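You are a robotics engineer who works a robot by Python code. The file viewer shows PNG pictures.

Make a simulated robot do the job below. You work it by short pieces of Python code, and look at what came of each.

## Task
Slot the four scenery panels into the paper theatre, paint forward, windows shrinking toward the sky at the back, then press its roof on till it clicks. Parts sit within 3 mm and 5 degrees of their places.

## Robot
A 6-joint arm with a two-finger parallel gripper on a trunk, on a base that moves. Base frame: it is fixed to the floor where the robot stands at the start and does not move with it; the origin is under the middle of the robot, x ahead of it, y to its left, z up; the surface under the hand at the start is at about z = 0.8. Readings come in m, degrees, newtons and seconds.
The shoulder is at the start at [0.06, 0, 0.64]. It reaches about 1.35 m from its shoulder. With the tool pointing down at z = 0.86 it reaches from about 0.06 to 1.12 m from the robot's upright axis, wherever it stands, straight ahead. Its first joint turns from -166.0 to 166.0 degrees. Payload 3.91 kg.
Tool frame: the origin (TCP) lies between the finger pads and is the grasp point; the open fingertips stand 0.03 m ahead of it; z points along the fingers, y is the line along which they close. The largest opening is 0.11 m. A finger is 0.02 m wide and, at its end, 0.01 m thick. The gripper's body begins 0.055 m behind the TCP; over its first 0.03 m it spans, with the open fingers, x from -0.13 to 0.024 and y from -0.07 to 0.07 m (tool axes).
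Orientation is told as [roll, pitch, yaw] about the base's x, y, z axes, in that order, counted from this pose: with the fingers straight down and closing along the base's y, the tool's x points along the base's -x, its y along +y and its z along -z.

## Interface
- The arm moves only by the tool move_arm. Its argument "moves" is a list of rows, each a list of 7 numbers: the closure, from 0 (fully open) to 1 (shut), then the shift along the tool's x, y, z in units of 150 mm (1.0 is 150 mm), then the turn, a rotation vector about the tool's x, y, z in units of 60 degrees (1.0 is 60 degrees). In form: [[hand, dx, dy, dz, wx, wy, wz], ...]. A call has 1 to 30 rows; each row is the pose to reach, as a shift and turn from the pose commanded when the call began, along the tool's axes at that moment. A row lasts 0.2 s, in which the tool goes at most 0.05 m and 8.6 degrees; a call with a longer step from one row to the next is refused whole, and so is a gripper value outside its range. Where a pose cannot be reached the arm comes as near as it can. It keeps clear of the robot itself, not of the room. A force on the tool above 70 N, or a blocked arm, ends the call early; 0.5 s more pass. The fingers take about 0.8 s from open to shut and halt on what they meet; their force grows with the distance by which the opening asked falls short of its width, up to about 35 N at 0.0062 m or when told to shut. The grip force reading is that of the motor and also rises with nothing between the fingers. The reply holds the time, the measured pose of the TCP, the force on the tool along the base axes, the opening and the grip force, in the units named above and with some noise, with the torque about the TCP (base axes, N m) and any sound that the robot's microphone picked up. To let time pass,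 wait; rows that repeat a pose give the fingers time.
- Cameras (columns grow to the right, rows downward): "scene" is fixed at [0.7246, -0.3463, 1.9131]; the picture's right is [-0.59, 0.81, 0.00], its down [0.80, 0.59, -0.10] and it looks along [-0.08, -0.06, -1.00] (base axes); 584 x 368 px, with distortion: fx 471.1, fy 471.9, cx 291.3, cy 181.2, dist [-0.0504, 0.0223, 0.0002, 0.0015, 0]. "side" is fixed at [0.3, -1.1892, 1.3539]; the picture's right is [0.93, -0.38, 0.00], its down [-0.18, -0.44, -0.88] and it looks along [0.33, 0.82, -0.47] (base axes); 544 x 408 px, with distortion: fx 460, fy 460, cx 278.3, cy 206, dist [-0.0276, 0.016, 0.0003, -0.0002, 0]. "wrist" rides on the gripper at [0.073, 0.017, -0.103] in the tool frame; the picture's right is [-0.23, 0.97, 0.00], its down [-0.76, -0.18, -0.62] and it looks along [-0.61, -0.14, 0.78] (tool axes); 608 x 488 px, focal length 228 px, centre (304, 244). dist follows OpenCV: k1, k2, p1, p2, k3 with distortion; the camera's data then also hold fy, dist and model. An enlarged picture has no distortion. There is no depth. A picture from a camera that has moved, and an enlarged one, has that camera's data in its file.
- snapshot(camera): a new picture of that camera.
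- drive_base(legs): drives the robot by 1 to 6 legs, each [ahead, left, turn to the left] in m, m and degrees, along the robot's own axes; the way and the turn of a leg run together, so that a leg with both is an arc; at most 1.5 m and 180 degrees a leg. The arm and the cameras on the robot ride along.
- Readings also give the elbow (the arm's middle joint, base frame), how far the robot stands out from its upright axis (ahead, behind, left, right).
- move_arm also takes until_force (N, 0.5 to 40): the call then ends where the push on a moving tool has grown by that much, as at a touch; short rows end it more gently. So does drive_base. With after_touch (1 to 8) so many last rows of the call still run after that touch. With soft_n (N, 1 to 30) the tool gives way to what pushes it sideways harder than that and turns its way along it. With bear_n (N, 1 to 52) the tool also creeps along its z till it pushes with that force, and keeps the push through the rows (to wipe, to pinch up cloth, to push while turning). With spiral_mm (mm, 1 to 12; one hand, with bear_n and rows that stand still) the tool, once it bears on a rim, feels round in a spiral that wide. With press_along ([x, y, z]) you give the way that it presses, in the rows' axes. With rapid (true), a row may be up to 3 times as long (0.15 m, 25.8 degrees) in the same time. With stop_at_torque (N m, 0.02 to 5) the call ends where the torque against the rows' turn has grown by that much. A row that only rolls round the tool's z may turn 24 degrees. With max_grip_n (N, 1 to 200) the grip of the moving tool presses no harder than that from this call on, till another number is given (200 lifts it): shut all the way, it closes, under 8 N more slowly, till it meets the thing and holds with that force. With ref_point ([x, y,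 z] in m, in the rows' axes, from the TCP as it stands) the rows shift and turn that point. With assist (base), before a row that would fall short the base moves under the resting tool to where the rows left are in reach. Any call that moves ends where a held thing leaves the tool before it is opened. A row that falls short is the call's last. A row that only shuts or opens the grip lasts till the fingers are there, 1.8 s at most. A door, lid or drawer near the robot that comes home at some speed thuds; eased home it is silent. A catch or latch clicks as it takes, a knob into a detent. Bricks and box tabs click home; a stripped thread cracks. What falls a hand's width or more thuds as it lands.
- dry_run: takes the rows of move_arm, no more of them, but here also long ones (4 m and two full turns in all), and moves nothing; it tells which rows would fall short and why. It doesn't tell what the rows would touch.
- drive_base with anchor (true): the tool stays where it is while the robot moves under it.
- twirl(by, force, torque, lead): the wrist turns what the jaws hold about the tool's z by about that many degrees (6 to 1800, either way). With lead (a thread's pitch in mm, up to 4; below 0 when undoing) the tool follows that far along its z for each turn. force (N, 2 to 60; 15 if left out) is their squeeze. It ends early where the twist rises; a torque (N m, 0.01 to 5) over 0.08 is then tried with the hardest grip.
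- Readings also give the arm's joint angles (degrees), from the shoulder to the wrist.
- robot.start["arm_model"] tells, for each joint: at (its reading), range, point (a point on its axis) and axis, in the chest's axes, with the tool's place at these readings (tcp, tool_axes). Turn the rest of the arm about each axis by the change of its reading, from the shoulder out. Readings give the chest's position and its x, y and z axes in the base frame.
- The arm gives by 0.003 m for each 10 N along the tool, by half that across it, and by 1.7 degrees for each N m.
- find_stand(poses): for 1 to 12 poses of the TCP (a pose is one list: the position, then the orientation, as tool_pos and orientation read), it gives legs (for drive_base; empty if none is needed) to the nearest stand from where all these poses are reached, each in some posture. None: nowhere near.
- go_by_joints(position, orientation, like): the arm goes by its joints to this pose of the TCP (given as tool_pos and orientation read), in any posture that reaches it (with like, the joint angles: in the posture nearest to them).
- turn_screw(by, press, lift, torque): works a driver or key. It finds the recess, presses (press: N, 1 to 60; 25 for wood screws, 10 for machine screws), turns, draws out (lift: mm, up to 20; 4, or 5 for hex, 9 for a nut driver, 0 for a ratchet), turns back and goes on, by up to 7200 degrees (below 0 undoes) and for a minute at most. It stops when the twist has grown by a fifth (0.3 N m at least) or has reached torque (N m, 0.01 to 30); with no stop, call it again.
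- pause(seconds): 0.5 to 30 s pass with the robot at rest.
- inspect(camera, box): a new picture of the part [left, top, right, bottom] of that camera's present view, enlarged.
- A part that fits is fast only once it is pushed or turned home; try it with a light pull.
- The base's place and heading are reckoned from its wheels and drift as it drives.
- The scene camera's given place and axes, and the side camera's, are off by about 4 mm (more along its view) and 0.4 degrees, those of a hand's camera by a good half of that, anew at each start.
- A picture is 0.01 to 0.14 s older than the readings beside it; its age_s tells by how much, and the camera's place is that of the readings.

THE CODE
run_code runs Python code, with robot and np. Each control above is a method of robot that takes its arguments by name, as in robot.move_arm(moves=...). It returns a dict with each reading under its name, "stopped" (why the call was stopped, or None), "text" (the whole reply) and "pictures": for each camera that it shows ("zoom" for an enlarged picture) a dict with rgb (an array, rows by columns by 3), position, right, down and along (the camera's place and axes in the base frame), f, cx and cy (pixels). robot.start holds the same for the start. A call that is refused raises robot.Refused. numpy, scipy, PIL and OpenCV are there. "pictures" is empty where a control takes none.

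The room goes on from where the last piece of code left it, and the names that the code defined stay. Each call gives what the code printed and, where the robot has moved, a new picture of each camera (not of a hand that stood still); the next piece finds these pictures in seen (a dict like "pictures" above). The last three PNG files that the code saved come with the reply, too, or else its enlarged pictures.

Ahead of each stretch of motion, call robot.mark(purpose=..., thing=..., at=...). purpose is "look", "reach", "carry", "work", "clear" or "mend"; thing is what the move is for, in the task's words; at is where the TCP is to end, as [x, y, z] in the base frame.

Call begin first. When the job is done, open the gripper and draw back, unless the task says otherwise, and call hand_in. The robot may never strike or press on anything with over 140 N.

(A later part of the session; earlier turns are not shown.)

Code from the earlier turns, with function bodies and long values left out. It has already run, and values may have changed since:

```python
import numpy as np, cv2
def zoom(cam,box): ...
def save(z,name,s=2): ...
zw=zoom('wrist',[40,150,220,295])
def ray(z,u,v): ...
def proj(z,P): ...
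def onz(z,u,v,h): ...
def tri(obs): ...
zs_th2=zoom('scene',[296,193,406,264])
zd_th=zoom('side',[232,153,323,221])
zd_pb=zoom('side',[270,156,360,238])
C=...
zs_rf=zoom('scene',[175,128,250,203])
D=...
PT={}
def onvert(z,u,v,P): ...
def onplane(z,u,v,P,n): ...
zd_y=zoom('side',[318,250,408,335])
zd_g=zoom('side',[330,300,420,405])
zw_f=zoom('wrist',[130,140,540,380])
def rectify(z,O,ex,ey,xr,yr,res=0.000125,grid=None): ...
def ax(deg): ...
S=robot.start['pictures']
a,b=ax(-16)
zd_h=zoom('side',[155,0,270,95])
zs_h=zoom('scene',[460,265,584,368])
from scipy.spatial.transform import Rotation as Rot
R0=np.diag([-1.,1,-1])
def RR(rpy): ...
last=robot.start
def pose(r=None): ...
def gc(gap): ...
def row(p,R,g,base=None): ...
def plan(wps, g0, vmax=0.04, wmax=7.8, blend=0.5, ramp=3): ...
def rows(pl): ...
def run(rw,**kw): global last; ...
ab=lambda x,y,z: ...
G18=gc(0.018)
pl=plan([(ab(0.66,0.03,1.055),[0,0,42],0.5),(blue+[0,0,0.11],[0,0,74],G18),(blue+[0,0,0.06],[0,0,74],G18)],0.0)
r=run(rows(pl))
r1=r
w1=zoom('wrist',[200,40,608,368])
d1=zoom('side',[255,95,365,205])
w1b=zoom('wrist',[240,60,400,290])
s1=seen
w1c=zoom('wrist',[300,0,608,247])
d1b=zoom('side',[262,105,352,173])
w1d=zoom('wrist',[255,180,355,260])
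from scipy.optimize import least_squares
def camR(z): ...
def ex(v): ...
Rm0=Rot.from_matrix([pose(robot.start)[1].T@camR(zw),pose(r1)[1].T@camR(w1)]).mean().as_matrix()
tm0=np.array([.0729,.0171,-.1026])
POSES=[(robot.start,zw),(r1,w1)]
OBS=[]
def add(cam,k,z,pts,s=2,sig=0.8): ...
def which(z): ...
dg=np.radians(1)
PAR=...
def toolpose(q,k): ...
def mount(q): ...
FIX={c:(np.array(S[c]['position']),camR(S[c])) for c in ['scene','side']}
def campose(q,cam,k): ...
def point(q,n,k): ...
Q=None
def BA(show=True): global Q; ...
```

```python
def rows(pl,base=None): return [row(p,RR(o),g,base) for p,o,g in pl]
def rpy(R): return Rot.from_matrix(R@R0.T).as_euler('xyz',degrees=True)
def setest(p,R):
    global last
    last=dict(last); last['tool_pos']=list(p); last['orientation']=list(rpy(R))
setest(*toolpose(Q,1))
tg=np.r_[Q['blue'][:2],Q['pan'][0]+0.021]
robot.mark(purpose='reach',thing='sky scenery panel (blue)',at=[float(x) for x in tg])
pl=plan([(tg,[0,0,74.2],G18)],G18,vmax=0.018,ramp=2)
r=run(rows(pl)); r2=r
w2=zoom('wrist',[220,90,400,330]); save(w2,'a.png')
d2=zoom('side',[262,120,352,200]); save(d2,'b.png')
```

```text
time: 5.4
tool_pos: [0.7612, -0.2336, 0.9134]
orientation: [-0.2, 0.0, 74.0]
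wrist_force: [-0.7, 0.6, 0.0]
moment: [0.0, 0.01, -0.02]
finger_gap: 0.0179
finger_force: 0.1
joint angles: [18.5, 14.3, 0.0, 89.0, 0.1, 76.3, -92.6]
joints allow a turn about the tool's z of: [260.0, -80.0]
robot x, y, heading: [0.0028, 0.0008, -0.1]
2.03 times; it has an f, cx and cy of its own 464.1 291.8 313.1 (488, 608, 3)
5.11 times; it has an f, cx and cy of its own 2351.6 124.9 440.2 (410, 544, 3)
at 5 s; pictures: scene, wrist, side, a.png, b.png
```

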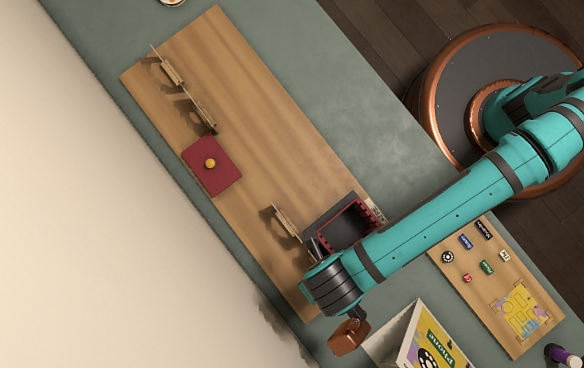

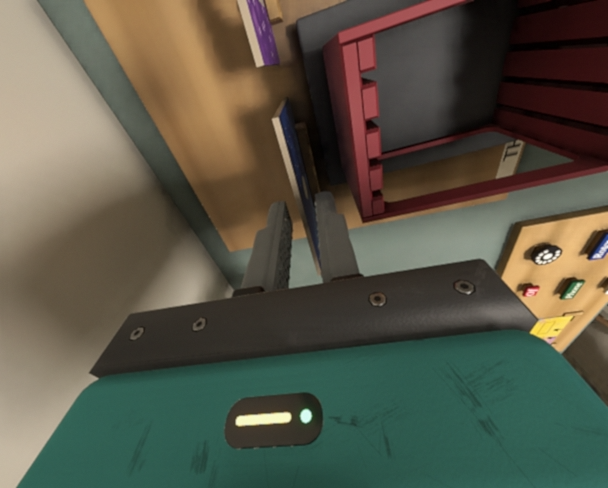

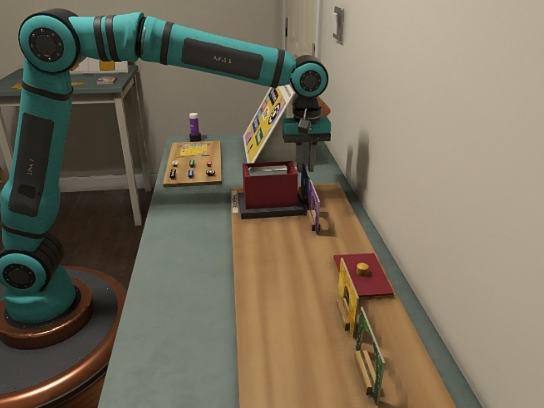

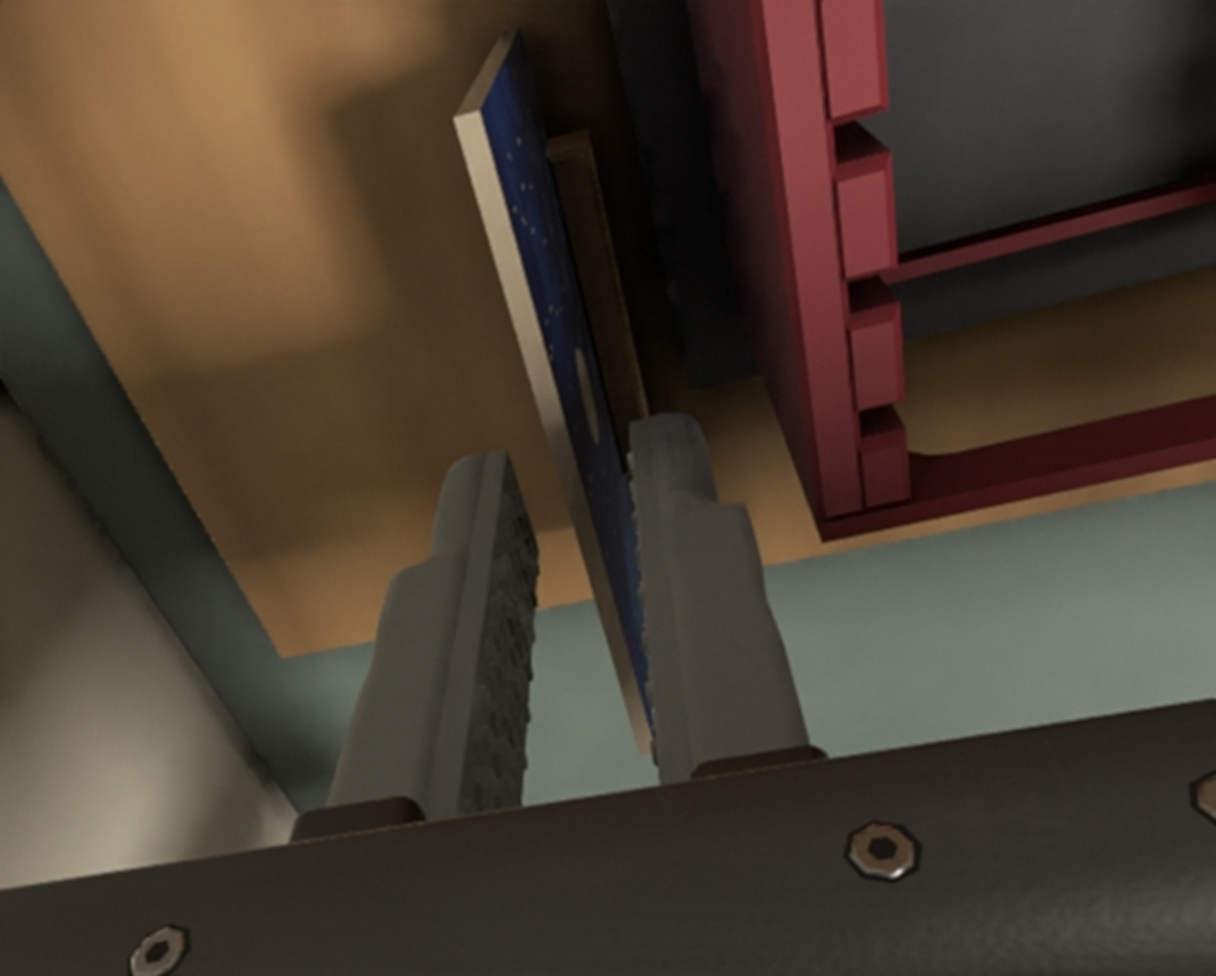

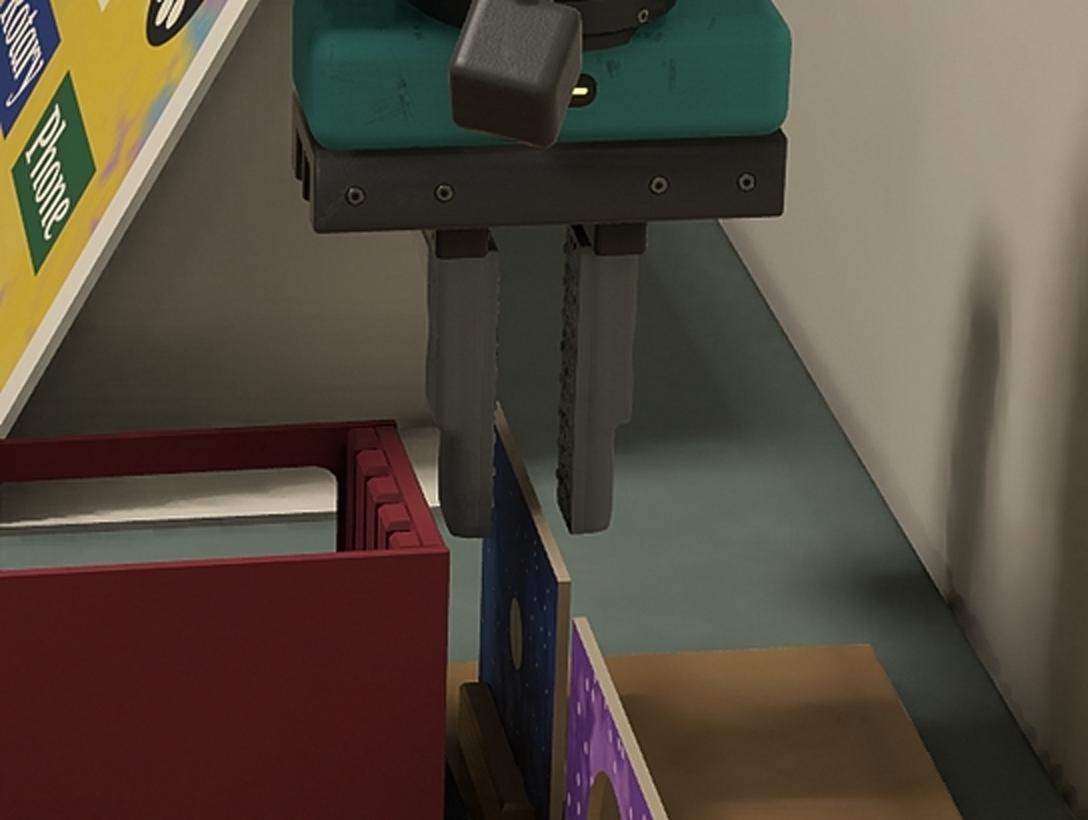

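```python
POSES.append((r2,w2))
add('wrist',2,w2,{'blue_lo':(467,115),'blue_hi':(646,753),'blue_lo_b':(513,34),'ff':(822,543),'bd_ff':(283,658),'s+1':(883,850),'s-1':(159,954)})
add('side',2,d2,{'s+2':(354,195),'s+1':(444,192),'s-1':(659,184),'s-2':(746,181),'f+n':(490,536),'f-n':(572,533),'blue_lo':(564,582),'pur_hi':(580,618)})
BA()
def inhand(k,P):
    p,R=toolpose(Q,k); return R.T@(P-p)
for n in ['blue_lo','blue_hi','blue_lo_b','blue_hi_b']: print(n,inhand(2,point(Q,n,2))*1000)
print(toolpose(Q,2)[0],rpy(toolpose(Q,2)[1]))
```

```text
rms 0.7715334407103304
  out ('wrist', 0, 'nf') [-2.3123  0.1224]
  out ('wrist', 0, 'ff') [ 2.7783 -1.6664]
  out ('wrist', 0, 'fb') [-3.9757  0.589 ]
  out ('side', 0, 'yel_lo') [0.4936 1.9674]
  out ('side', 0, 'f+n') [2.7453 0.2587]
  out ('wrist', 1, 'f-f') [-0.9529  2.412 ]
  out ('wrist', 1, 'blue_lo_b') [-0.0706 -1.8063]
  out ('wrist', 0, 'bd_nf') [-2.3072  4.0314]
  out ('scene', 0, 'bd_nf') [ 1.9786 -0.412 ]
  out ('wrist', 2, 'blue_lo_b') [-0.2612 -2.5285]
scene [-0.0008 -0.0008 -0.0045  0.0006 -0.0048  0.0017] +- [0.0021 0.0018 0.0018]
side [ 0.0012 -0.0015 -0.0018  0.0003 -0.0021  0.0007] +- [0.0019 0.0019 0.0015]
mount [ 0.0005  0.0007  0.0017 -0.0001  0.0007  0.0029] +- [0.0003 0.0001 0.0006]
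th [ 0.6608 -0.248   0.9111 -0.2482  0.0619  0.0388  0.0853] +- [0.0004 0.0004 0.0006]
pan [0.8919 0.055  0.0835] +- [0.0007 0.0001 0.0004]
screw [ 0.0229  0.0252  0.0459 -0.064 ] +- [0.0003 0.0001 0.0002]
fin [0.0093 0.0009 0.0299] +- [0.0002 0.0001 0.0005]
rf [ 0.722  -0.5838  0.8174 -0.2873  0.0423  0.0653] +- [0.0007 0.0009 0.0007]
zb [0.8075] +- [0.0007]
knob [ 0.7221 -0.5842  0.8343] +- [0.0008 0.0009 0.001 ]
blue [ 0.7617 -0.2354 -0.276  -0.0001] +- [0.0004 0.0004 0.0025]
pur [ 0.7263 -0.3606 -0.2769 -0.0001] +- [0.0005 0.0005 0.003 ]
yel [ 0.6393 -0.6686 -0.2771  0.0001] +- [0.0008 0.001  0.0032]
grn [ 0.6039 -0.7939 -0.2765 -0.    ] +- [0.001  0.0012 0.0033]
p0 [-0.      0.0004 -0.0001  0.0002 -0.0016  0.0004] +- [0.0004 0.0005 0.0004]
p1 [ 0.0002  0.0002 -0.001  -0.0004  0.0001 -0.0014] +- [0.0004 0.0004 0.0004]
p2 [ 0.0005 -0.0006 -0.0003  0.0003  0.0009  0.0017] +- [0.0004 0.0004 0.0004]
blue_lo [56.146  -0.2642 21.12  ]
blue_hi [-53.8831  -0.0849  21.1197]
blue_lo_b [ 56.1462   0.0123 104.5889]
blue_hi_b [-53.8829   0.1915 104.5886]
[ 0.7617 -0.2342  0.9131] [-0.1441 -0.0001 74.095 ]
at 5 s; pictures: none, as the robot has not moved
```

```python
setest(*toolpose(Q,2)); pg=pose()
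r=run([[1,0,0,0,0,0,0]])
assert r['finger_force']>5
def slot(i,z,off=(0,0)):
    t=Q['th']; yw=np.degrees(t[3]); A,B=ax(yw); P=t[:3]+B*(-0.024+0.016*i)-RR([0,0,yw])@np.r_[off,0]; P[2]=z; return P,[0,0,yw]
setest(*pg)
P,o=slot(0,1.022,(0.0011,0))
robot.mark(purpose='carry',thing='sky scenery panel (blue)',at=[float(P[0]),float(P[1]),0.943])
pl=plan([(np.r_[pg[0][:2],1.052],[0,0,74.1],1),(np.r_[P[:2],1.045],o,1),(P,o,1)],1,blend=0.28)
for p,oo,g in pl: print(np.r_[p@a,p@b,p[2]],oo)
```

```text
time: 6.0
tool_pos: [0.7616, -0.2336, 0.9131]
orientation: [-0.1, 0.0, 74.1]
wrist_force: [0.3, 0.4, 0.8]
mean force: [0.34, 0.3, 0.47]
moment: [0.02, -0.01, -0.01]
finger_gap: 0.0018
finger_force: 34.9
joint angles: [18.5, 14.4, 0.0, 89.0, 0.2, 76.4, -92.6]
joints allow a turn about the tool's z of: [260.0, -80.0]
robot x, y, heading: [0.0028, 0.0008, -0.1]
[ 0.7968 -0.0152  0.9221] [-0.1347 -0.0001 74.0953]
[ 0.7968 -0.0152  0.9442] [-0.1118 -0.0001 74.0961]
[ 0.7968 -0.0152  0.9793] [-0.0754 -0.     74.0974]
[ 0.7968 -0.0152  1.0183] [-0.035  -0.     74.0629]
[ 0.7918 -0.0187  1.05  ] [-0.0017 -0.     69.2891]
[ 0.784  -0.0243  1.051 ] [ 0.      0.     61.6913]
[ 0.7761 -0.0299  1.0504] [ 0.      0.     54.0936]
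[ 0.7682 -0.0355  1.0498] [ 0.      0.     46.4958]
[ 0.7603 -0.0411  1.0492] [ 0.     0.    38.898]
[ 0.7525 -0.0467  1.0486] [ 0.      0.     31.3002]
[ 0.7446 -0.0523  1.048 ] [ 0.      0.     23.7024]
[ 0.7367 -0.0579  1.0474] [ 0.      0.     16.1047]
[ 0.7289 -0.0635  1.0468] [0.     0.     8.5069]
[ 0.721  -0.0691  1.0462] [0.     0.     0.9091]
[ 0.7131 -0.0746  1.0456] [ 0.      0.     -6.6887]
[ 0.7066 -0.0793  1.0451] [  0.       0.     -13.0202]
[ 0.7053 -0.0802  1.0285] [  0.      0.    -14.218]
[ 0.7053 -0.0802  1.022 ] [  0.      0.    -14.218]
at 6 s; pictures: scene, wrist, side
```

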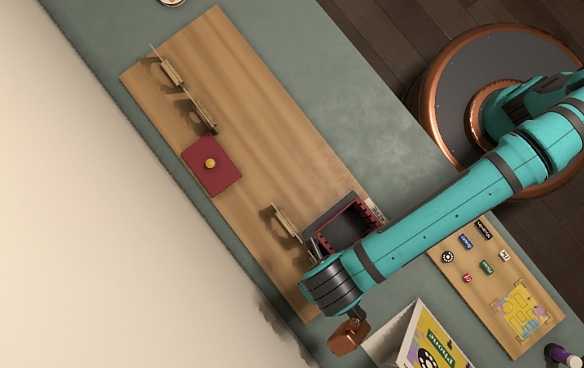

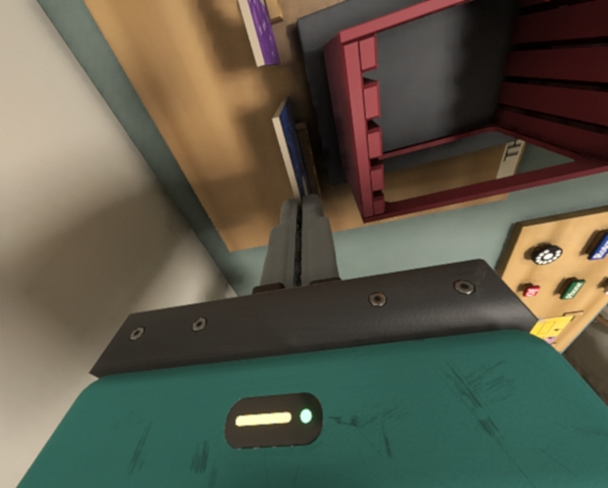

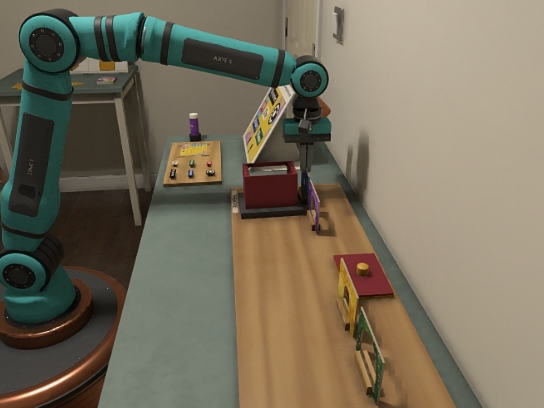

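```python
r=run(rows(pl)); r3=r; print(P)
w3=zoom('wrist',[225,60,425,250]); save(w3,'a.png')
d3=zoom('side',[225,85,315,190]); save(d3,'b.png')
w3b=zoom('wrist',[250,70,352,150]); save(w3b,'c.png')
```

```text
time: 10.1
tool_pos: [0.6544, -0.2718, 1.0221]
orientation: [0.0, 0.4, -14.0]
wrist_force: [-0.1, -0.2, -0.2]
moment: [-0.04, 0.02, 0.0]
finger_gap: 0.0018
finger_force: 35.1
joint angles: [24.5, 5.5, 0.0, 88.9, -0.1, 85.8, -10.6]
joints allow a turn about the tool's z of: [180.0, -160.0]
robot x, y, heading: [0.0028, 0.0008, -0.1]
[ 0.6559 -0.2715  1.022 ]
2.57 times; it has an f, cx and cy of its own 586.3 250.1 472.6 (488, 608, 3)
3.89 times; it has an f, cx and cy of its own 1789.4 304.3 471.7 (410, 544, 3)
5.96 times; it has an f, cx and cy of its own 1360.6 321.9 1042.7 (488, 608, 3)
at 10 s; pictures: scene, wrist, side, a.png, b.png, c.png
```

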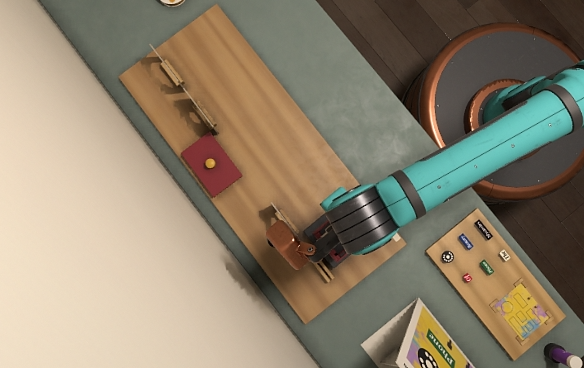

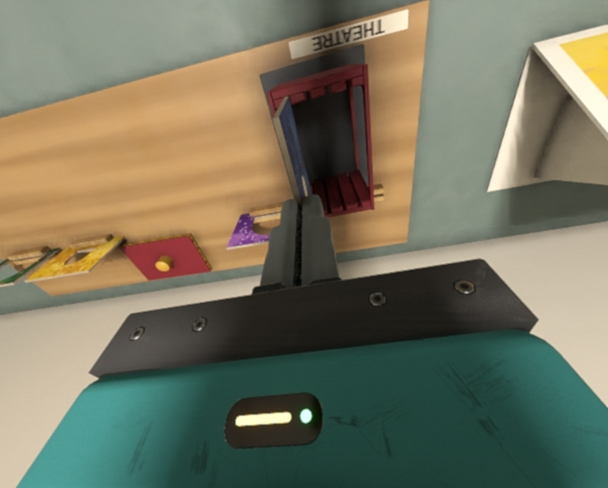

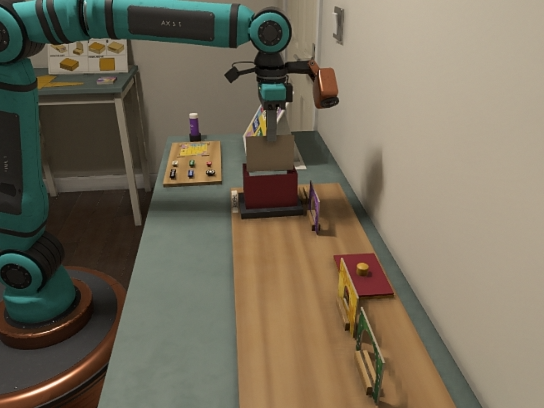

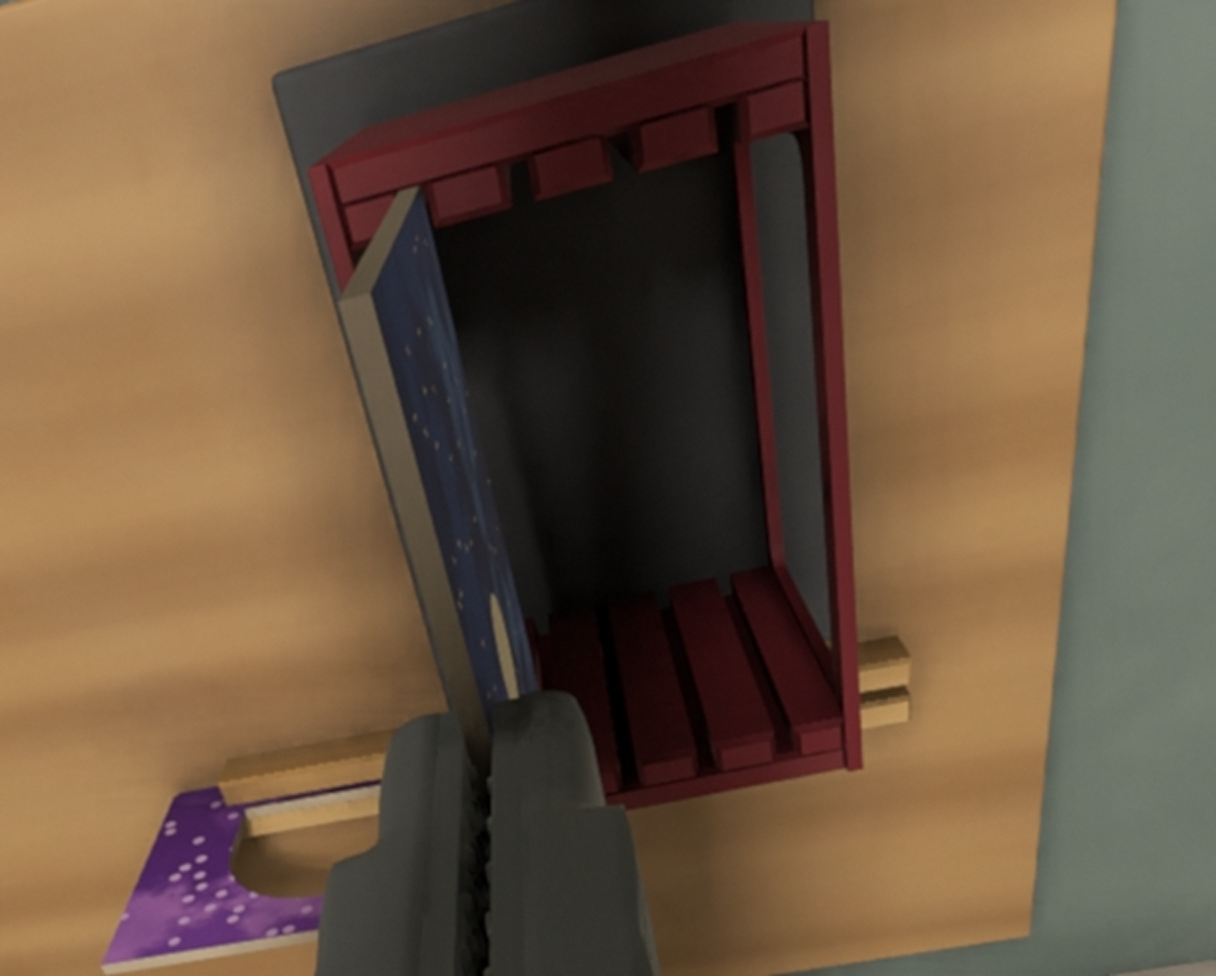

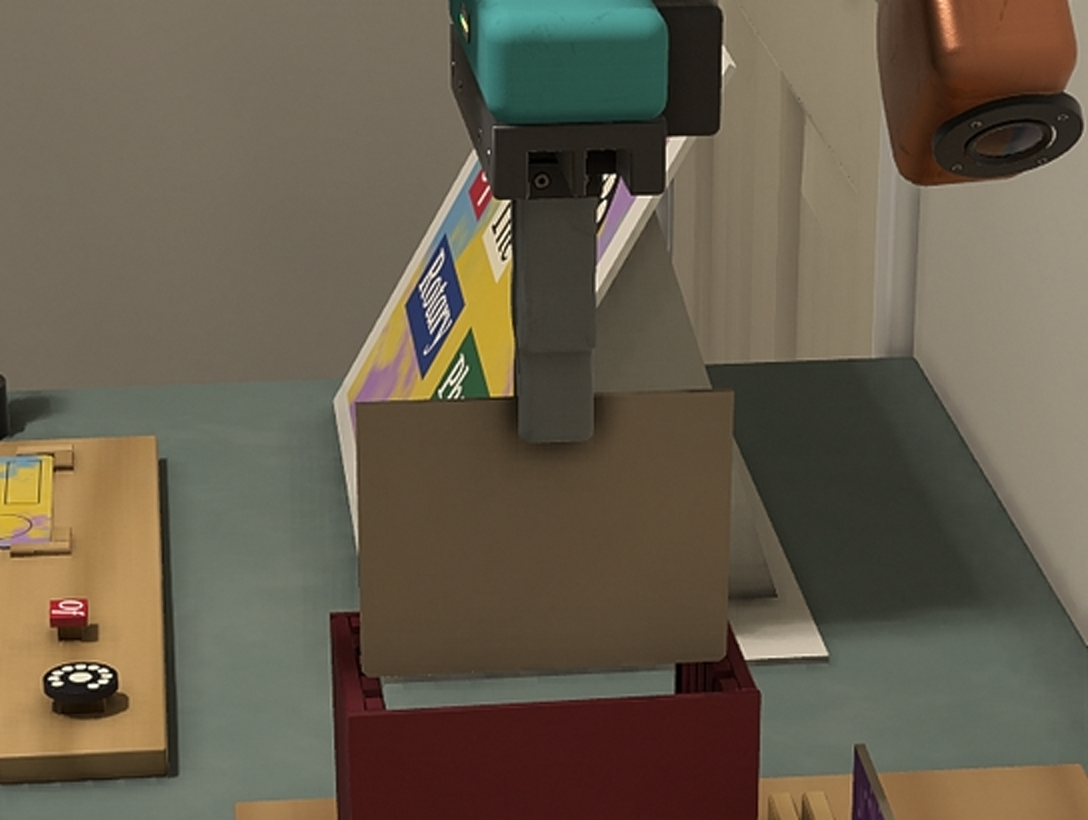

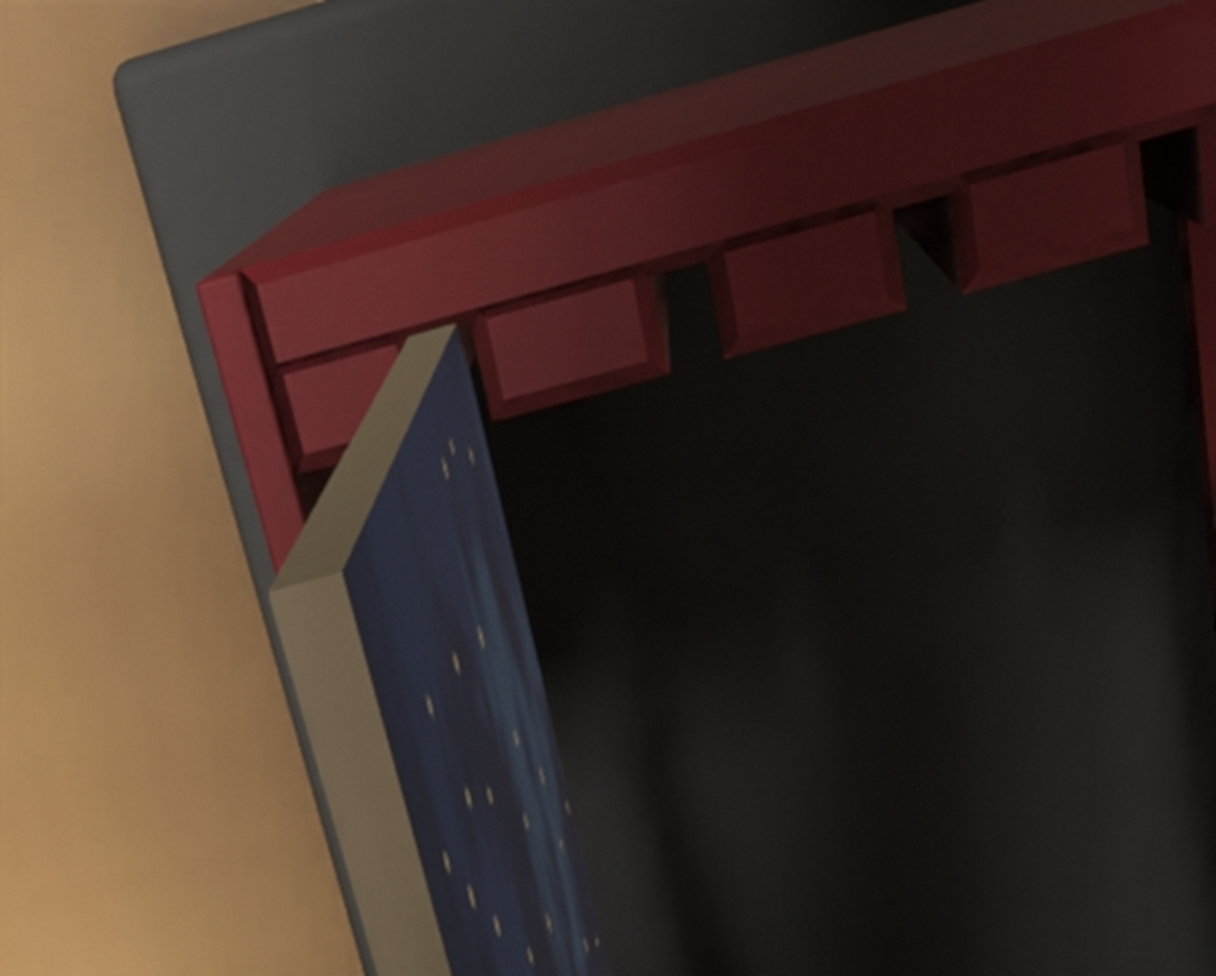

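```python
d3b=zoom('side',[226,122,317,190]); save(d3b,'a.png')
w3c=zoom('wrist',[280,0,440,128]); save(w3c,'b.png')
w3d=zoom('wrist',[0,180,270,330]); save(w3d,'c.png')
```

```text
5.97 times; it has an f, cx and cy of its own 2746.1 312.5 503.6 (410, 544, 3)
3.80 times; it has an f, cx and cy of its own 867.4 91.2 927.2 (488, 608, 3)
2.25 times; it has an f, cx and cy of its own 514.0 684.6 219.2 (488, 608, 3)
at 10 s; pictures: a.png, b.png, c.png
```

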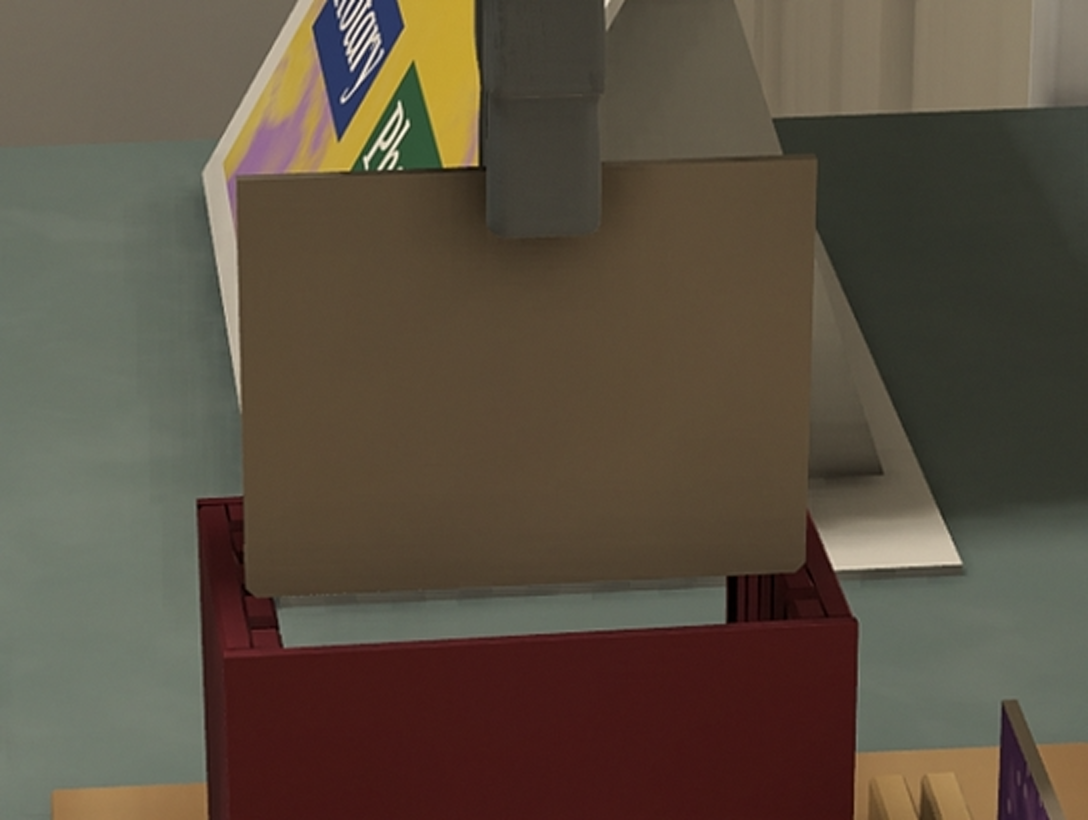

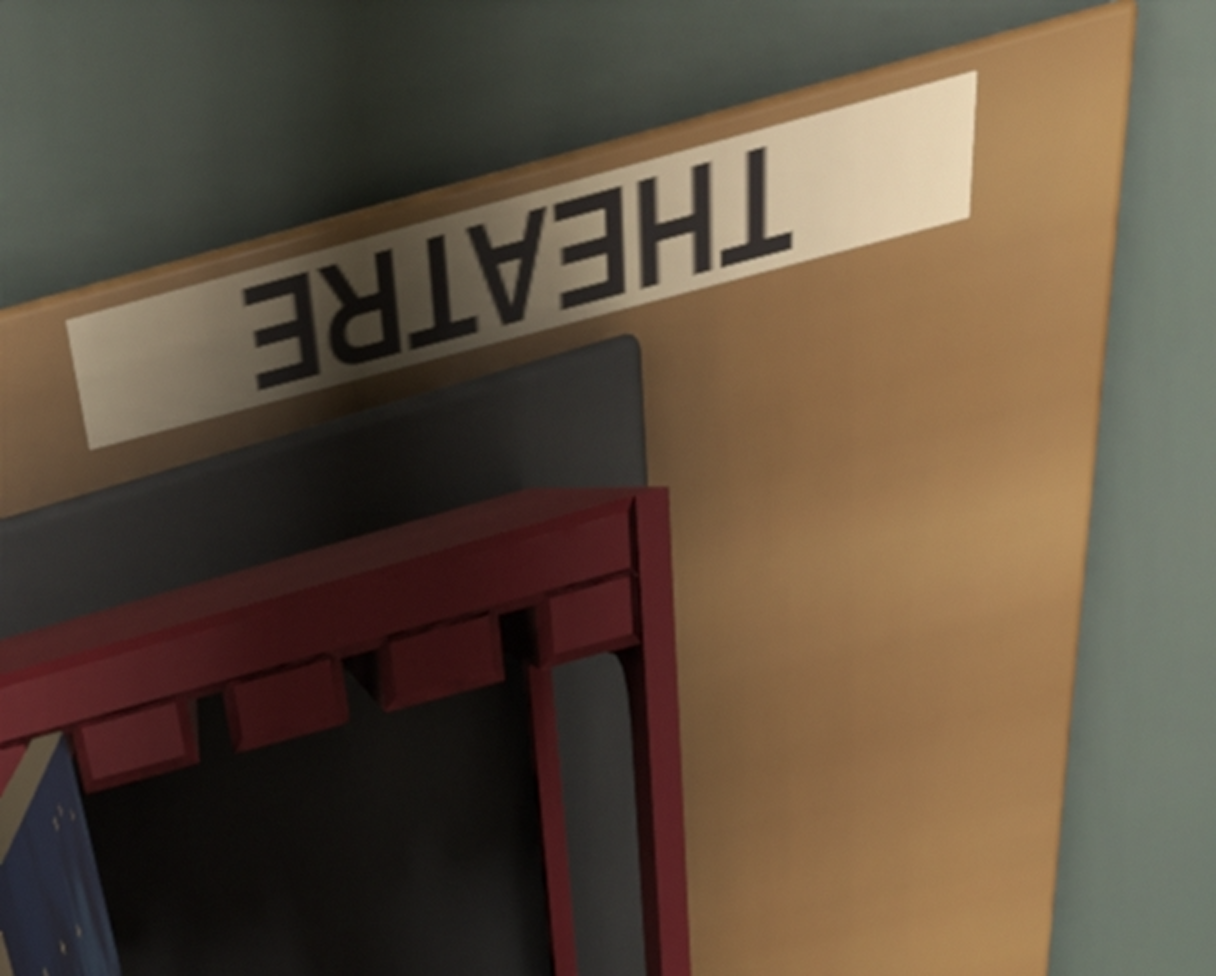

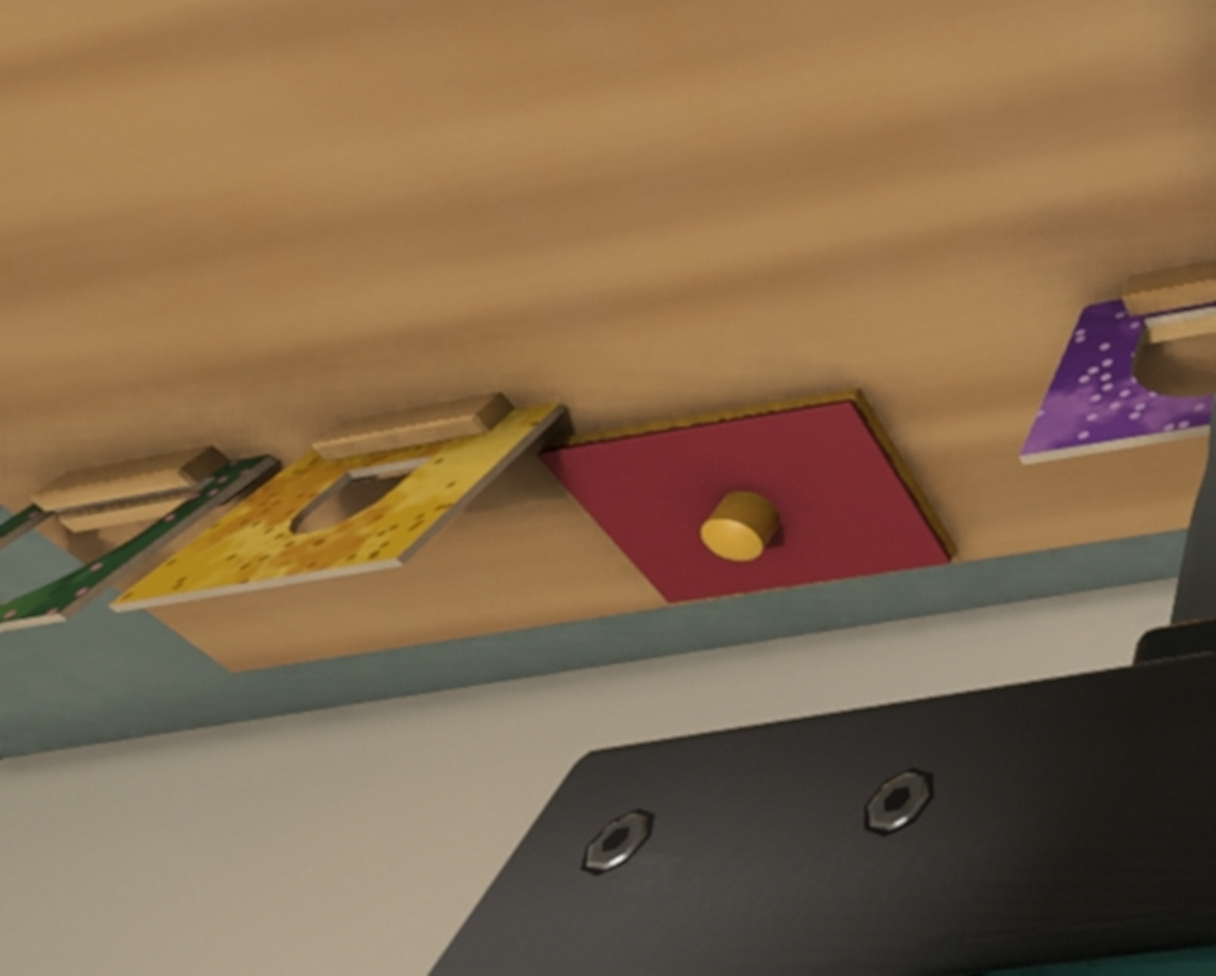

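```python
point0=point
def point(q,n,k):
    if n[:2]=='h_':
        p,R=toolpose(q,k); h=q['h%d'%k]
        loc=np.array([q['pan'][1]*(1 if n[3]=='n' else -1),{'m':0,'k':-.0015,'p':.0015}[n[4]],0 if n[2]=='t' else q['pan'][2]])
        return p+R@(h[:3]+ex(h[3:])@loc)
    return point0(q,n,k)
def held(k,x=0.0,z=0.021): PAR['h%d'%k]=(np.array([x,0,z,0,0,0]),[.002,.0002,.002,.2*dg,1*dg,.15*dg])
POSES.append((r3,w3)); held(3,.0011)
add('wrist',3,w3b,{'nb':(198,284),'h_tnm':(307,581),'h_bnm':(431,330),'nb_b':(325,191)},sig=1.5)
add('wrist',3,w3c,{'nf':(668,487),'nf_b':(533,488),'lab_nf':(977,70),'lab_ff':(969,217),'lab_nb':(65,321),'lab_fb':(90,449)},sig=1)
add('wrist',3,w3,{'ff':(862,768),'bd_ff':(1030,935),'pur_lo':(104,968)})
add('wrist',3,w3d,{'yel_lo':(113,607),'yel_hi':(401,563),'grn_hi':(63,617),'rf_nf':(851,401),'rf_ff':(951,562),'rf_fb':(668,602),'rf_nb':(538,455),'knob':(732,539),'s-2':(618,841),'s-1':(899,801)})
add('side',3,d3b,{'h_tnk':(238,180),'h_tfk':(817,159),'h_bnk':(246,586),'h_bfk':(805,564),'nb':(225,657),'fb':(858,622),'nf':(197,499)})
add('side',3,d3,{'s-2':(489,152),'s-1':(481,133),'s+1':(460,80),'s+2':(454,62)})
OBS[:]=[o for o in OBS if o[2]!='bd_nf' and not (o[0]=='side' and o[2].endswith('lo_b'))]
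BA()
def inth(P):
    t=Q['th']; A,B=ax(np.degrees(t[3])); d=P-t[:3]; return np.array([d@A,d@B,d[2]])*1000
def rep(k):
    for n in ['h_tnm','h_tfm','h_bnm','h_bfm']: print(n,inth(point(Q,n,k)).round(2))
    print('tool',toolpose(Q,k)[0],rpy(toolpose(Q,k)[1]))
rep(3)
```

```text
rms 0.682787641429529
  out ('wrist', 0, 'nf') [-2.2289  0.3078]
  out ('wrist', 0, 'ff') [ 2.5938 -1.6623]
  out ('wrist', 0, 'fb') [-4.2483  0.4283]
  out ('side', 0, 'f+n') [2.6425 0.1651]
  out ('wrist', 1, 'f-f') [-0.8382  2.4547]
  out ('wrist', 0, 'lab_fb') [ 1.8638 -0.5098]
  out ('wrist', 2, 'blue_lo_b') [-0.4615 -2.0817]
  out ('side', 3, 's+1') [0.3777 2.3108]
  out ('side', 3, 's+2') [-0.547   1.9252]
scene [-0.0014  0.0006 -0.0054 -0.0009 -0.0054  0.0013] +- [0.002  0.0017 0.0017]
side [ 0.001  -0.001  -0.0031  0.0008 -0.003   0.0006] +- [0.0016 0.0017 0.0013]
mount [0.0004 0.0007 0.0017 0.0003 0.0018 0.0028] +- [0.0003 0.0001 0.0006]
th [ 0.6608 -0.2481  0.9108 -0.2486  0.0619  0.0388  0.0852] +- [0.0003 0.0003 0.0006]
pan [0.8918 0.055  0.0827] +- [0.0006 0.0001 0.0004]
screw [ 0.0227  0.0252  0.0459 -0.0639] +- [0.0002 0.0001 0.0001]
fin [0.0093 0.0009 0.0299] +- [0.0002 0.0001 0.0005]
rf [ 0.7219 -0.5839  0.8174 -0.2872  0.0422  0.0653] +- [0.0006 0.0008 0.0007]
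zb [0.8074] +- [0.0007]
knob [ 0.7219 -0.5842  0.834 ] +- [0.0007 0.0008 0.0009]
blue [ 0.7616 -0.2355 -0.2758  0.    ] +- [0.0004 0.0004 0.0024]
pur [ 0.7262 -0.3606 -0.2775 -0.    ] +- [0.0004 0.0004 0.0028]
yel [ 0.6391 -0.6686 -0.2784  0.    ] +- [0.0007 0.0009 0.0029]
grn [ 0.6036 -0.7939 -0.2771 -0.    ] +- [0.0009 0.0011 0.0031]
p0 [-0.0001  0.0004 -0.0004 -0.     -0.0025  0.0004] +- [0.0004 0.0005 0.0004]
p1 [ 0.0001  0.0001 -0.0012 -0.0006 -0.0002 -0.0014] +- [0.0003 0.0003 0.0003]
p2 [ 0.0005 -0.0007 -0.0005  0.0004  0.0006  0.0018] +- [0.0003 0.0003 0.0004]
h3 [0.0015 0.     0.0207 0.0012 0.0036 0.0003] +- [0.0002 0.0001 0.0006]
p3 [ 0.0015  0.0005 -0.     -0.0001  0.0007  0.0005] +- [0.0003 0.0004 0.0003]
h_tnm [-55.64 -23.97  91.16]
h_tfm [ 54.26 -23.49  89.93]
h_bnm [-56.56 -24.09   8.46]
h_bfm [ 53.34 -23.61   7.24]
tool [ 0.6559 -0.2713  1.0221] [ -0.0134   0.4351 -13.9726]
at 10 s; pictures: none, as the robot has not moved
```

```python
def want(k,i,z):
    t=Q['th']; yw=np.degrees(t[3]); A,B=ax(yw); h=Q['h%d'%k]
    R=RR([0,0,yw])@ex(h[3:]).T
    P=t[:3]+B*(-0.024+0.016*i)-R@h[:3]; P[2]=z; return P,R
def insert(k,i,zend,uf=4):
    base=toolpose(Q,k); z0=base[0][2]
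    zs=[z0-.001,z0-.003,z0-.006,z0-.009,z0-.013]; zs+=list(np.linspace(zs[-1],zend,int(np.ceil((zs[-1]-zend)/.005))+1)[1:])
    print('target',want(k,i,zend)[0],rpy(want(k,i,zend)[1]))
    return run([row(*want(k,i,z),1,base) for z in zs],until_force=uf)
r=insert(3,0,0.942); r4=r; print(r['stopped'])
w4=zoom('wrist',[200,30,500,290]); save(w4,'a.png')
d4=zoom('side',[226,130,317,198]); save(d4,'b.png')
```

```text
target [ 0.6562 -0.2717  0.942 ] [  0.0692  -0.2043 -14.2247]
time: 11.9
tool_pos: [0.6572, -0.2725, 1.013]
orientation: [0.1, -0.1, -14.4]
wrist_force: [-0.6, 0.5, -0.4]
moment: [0.04, 0.07, 0.03]
finger_gap: 0.0018
finger_force: 35.4
joint angles: [24.7, 5.5, 0.0, 89.9, 0.1, 84.4, -10.2]
joints allow a turn about the tool's z of: [180.0, -160.0]
robot x, y, heading: [0.0028, 0.0008, -0.1]
stopped in row 6: the force on the tool changed by as much as was asked; the commanded pose now lies on the row's line, as far along as the tool got
stopped in row 6: the force on the tool changed by as much as was asked; the commanded pose now lies on the row's line, as far along as the tool got
1.88 times; it has an f, cx and cy of its own 428.4 217.7 401.7 (488, 608, 3)
5.97 times; it has an f, cx and cy of its own 2746.1 312.5 455.8 (410, 544, 3)
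at 12 s; pictures: scene, wrist, side, a.png, b.png
```

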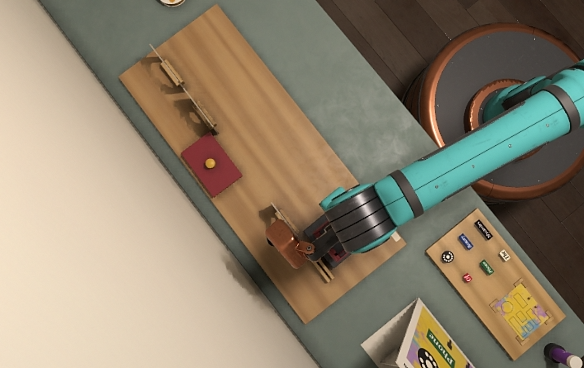

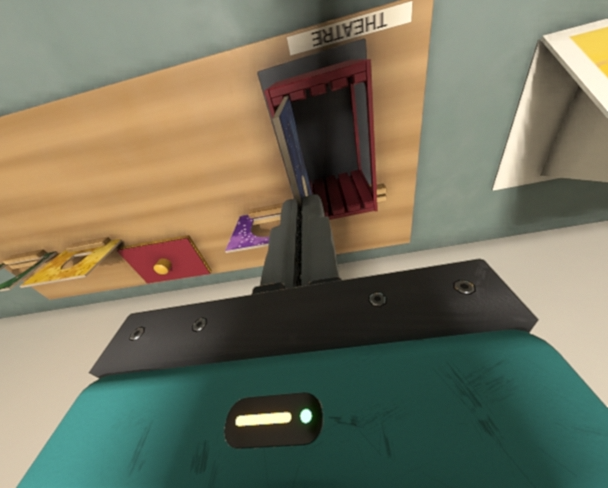

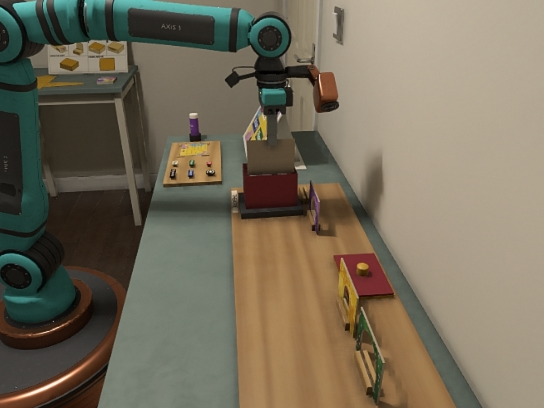

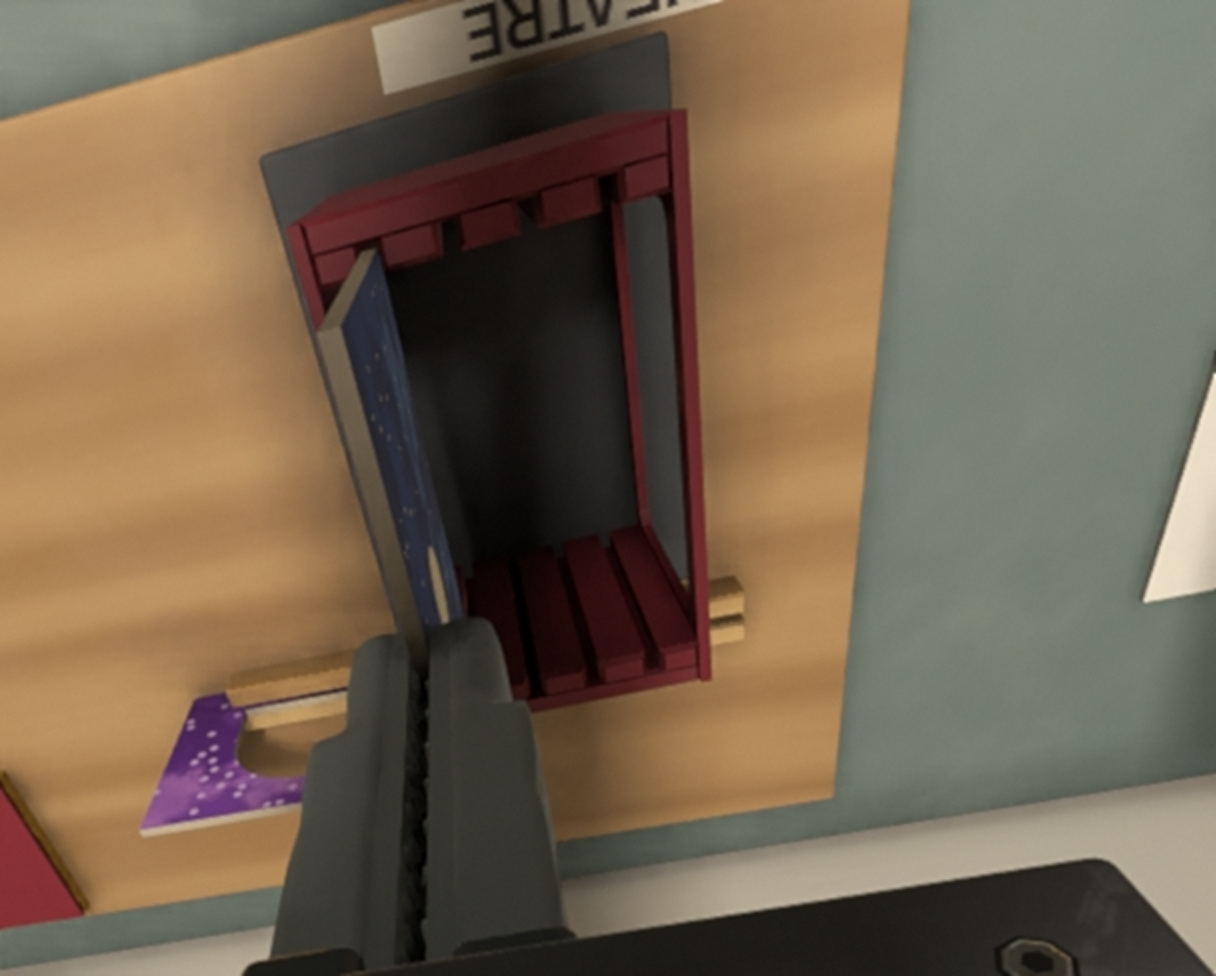

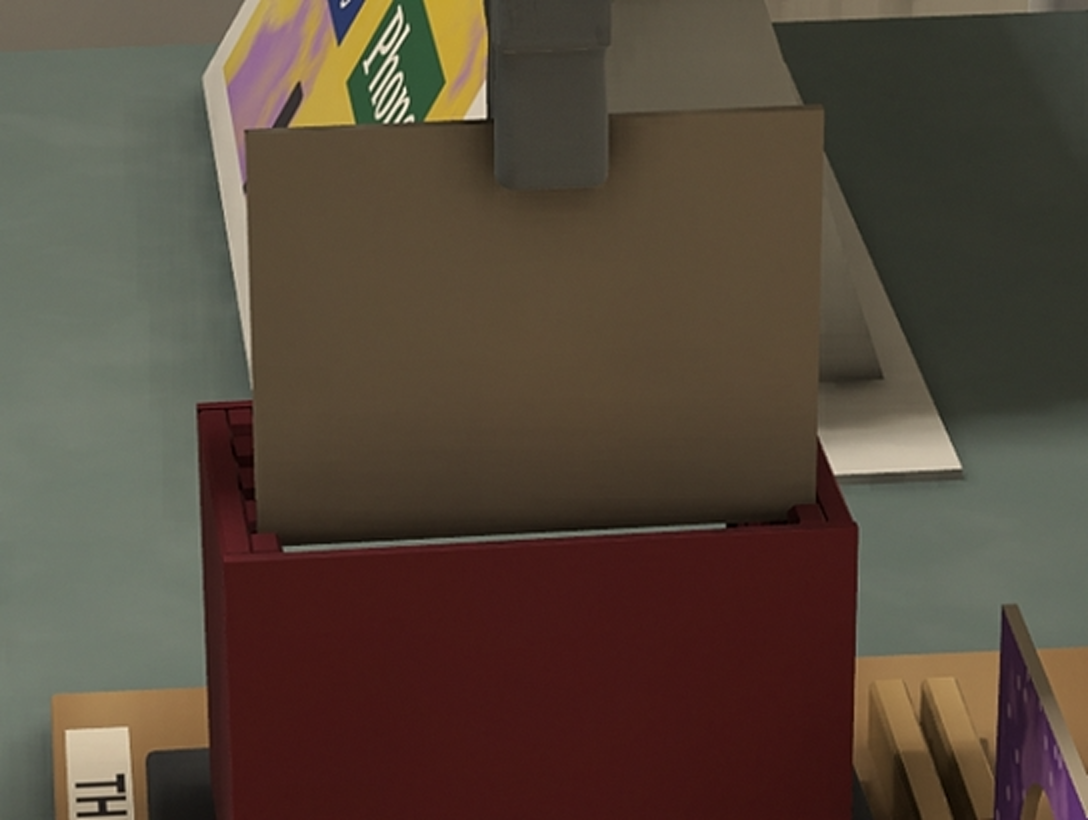

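```python
def bright(z,g=0.6): return (255*(z['rgb']/255.)**g).astype('u1')
w4b=zoom('wrist',[250,70,352,150]); save(bright(w4b),'a.png')
save(bright(d4)[215:300,85:175],'b.png',10)
save(bright(d4)[205:290,350:440],'c.png',10)
POSES.append((r4,w4)); held(4,.0015)
add('wrist',4,w4,{'nb':(288,229),'nf':(686,110),'ff':(711,680),'bd_ff':(833,798),'pur_lo':(141,833),'lab_nb':(372,28),'lab_fb':(385,94),'h_tnm':(329,330),'h_bnm':(369,251)})
add('side',4,d4,{'h_tnk':(247,134),'h_tfk':(823,108),'nb':(225,561),'fb':(858,526),'nf':(197,403)})
BA(False); rep(4); print(Q['h4'])
```

```text
5.96 times; it has an f, cx and cy of its own 1360.6 321.9 1042.7 (488, 608, 3)
rms 0.6654994740535084
  out ('wrist', 0, 'nf') [-2.3665  0.4026]
  out ('wrist', 0, 'ff') [ 2.4393 -1.6668]
  out ('wrist', 0, 'fb') [-4.2982  0.4077]
  out ('side', 0, 'f+n') [2.6526 0.1573]
  out ('wrist', 1, 'f-f') [-0.8021  2.6333]
  out ('wrist', 0, 'lab_fb') [ 1.9865 -0.5739]
  out ('wrist', 2, 'blue_lo_b') [-0.4572 -2.0678]
  out ('side', 3, 's+1') [0.4177 2.3337]
  out ('side', 3, 's+2') [-0.5023  1.9413]
h_tnm [-54.34 -24.46  81.52]
h_tfm [ 55.54 -24.72  81.54]
h_bnm [-54.32 -24.28  -1.2 ]
h_bfm [ 55.55 -24.54  -1.18]
tool [ 0.6569 -0.2726  1.0127] [  0.1184  -0.0839 -14.3945]
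[ 0.0017  0.      0.0204 -0.      0.0013 -0.0003]
at 12 s; pictures: a.png, b.png, c.png
```

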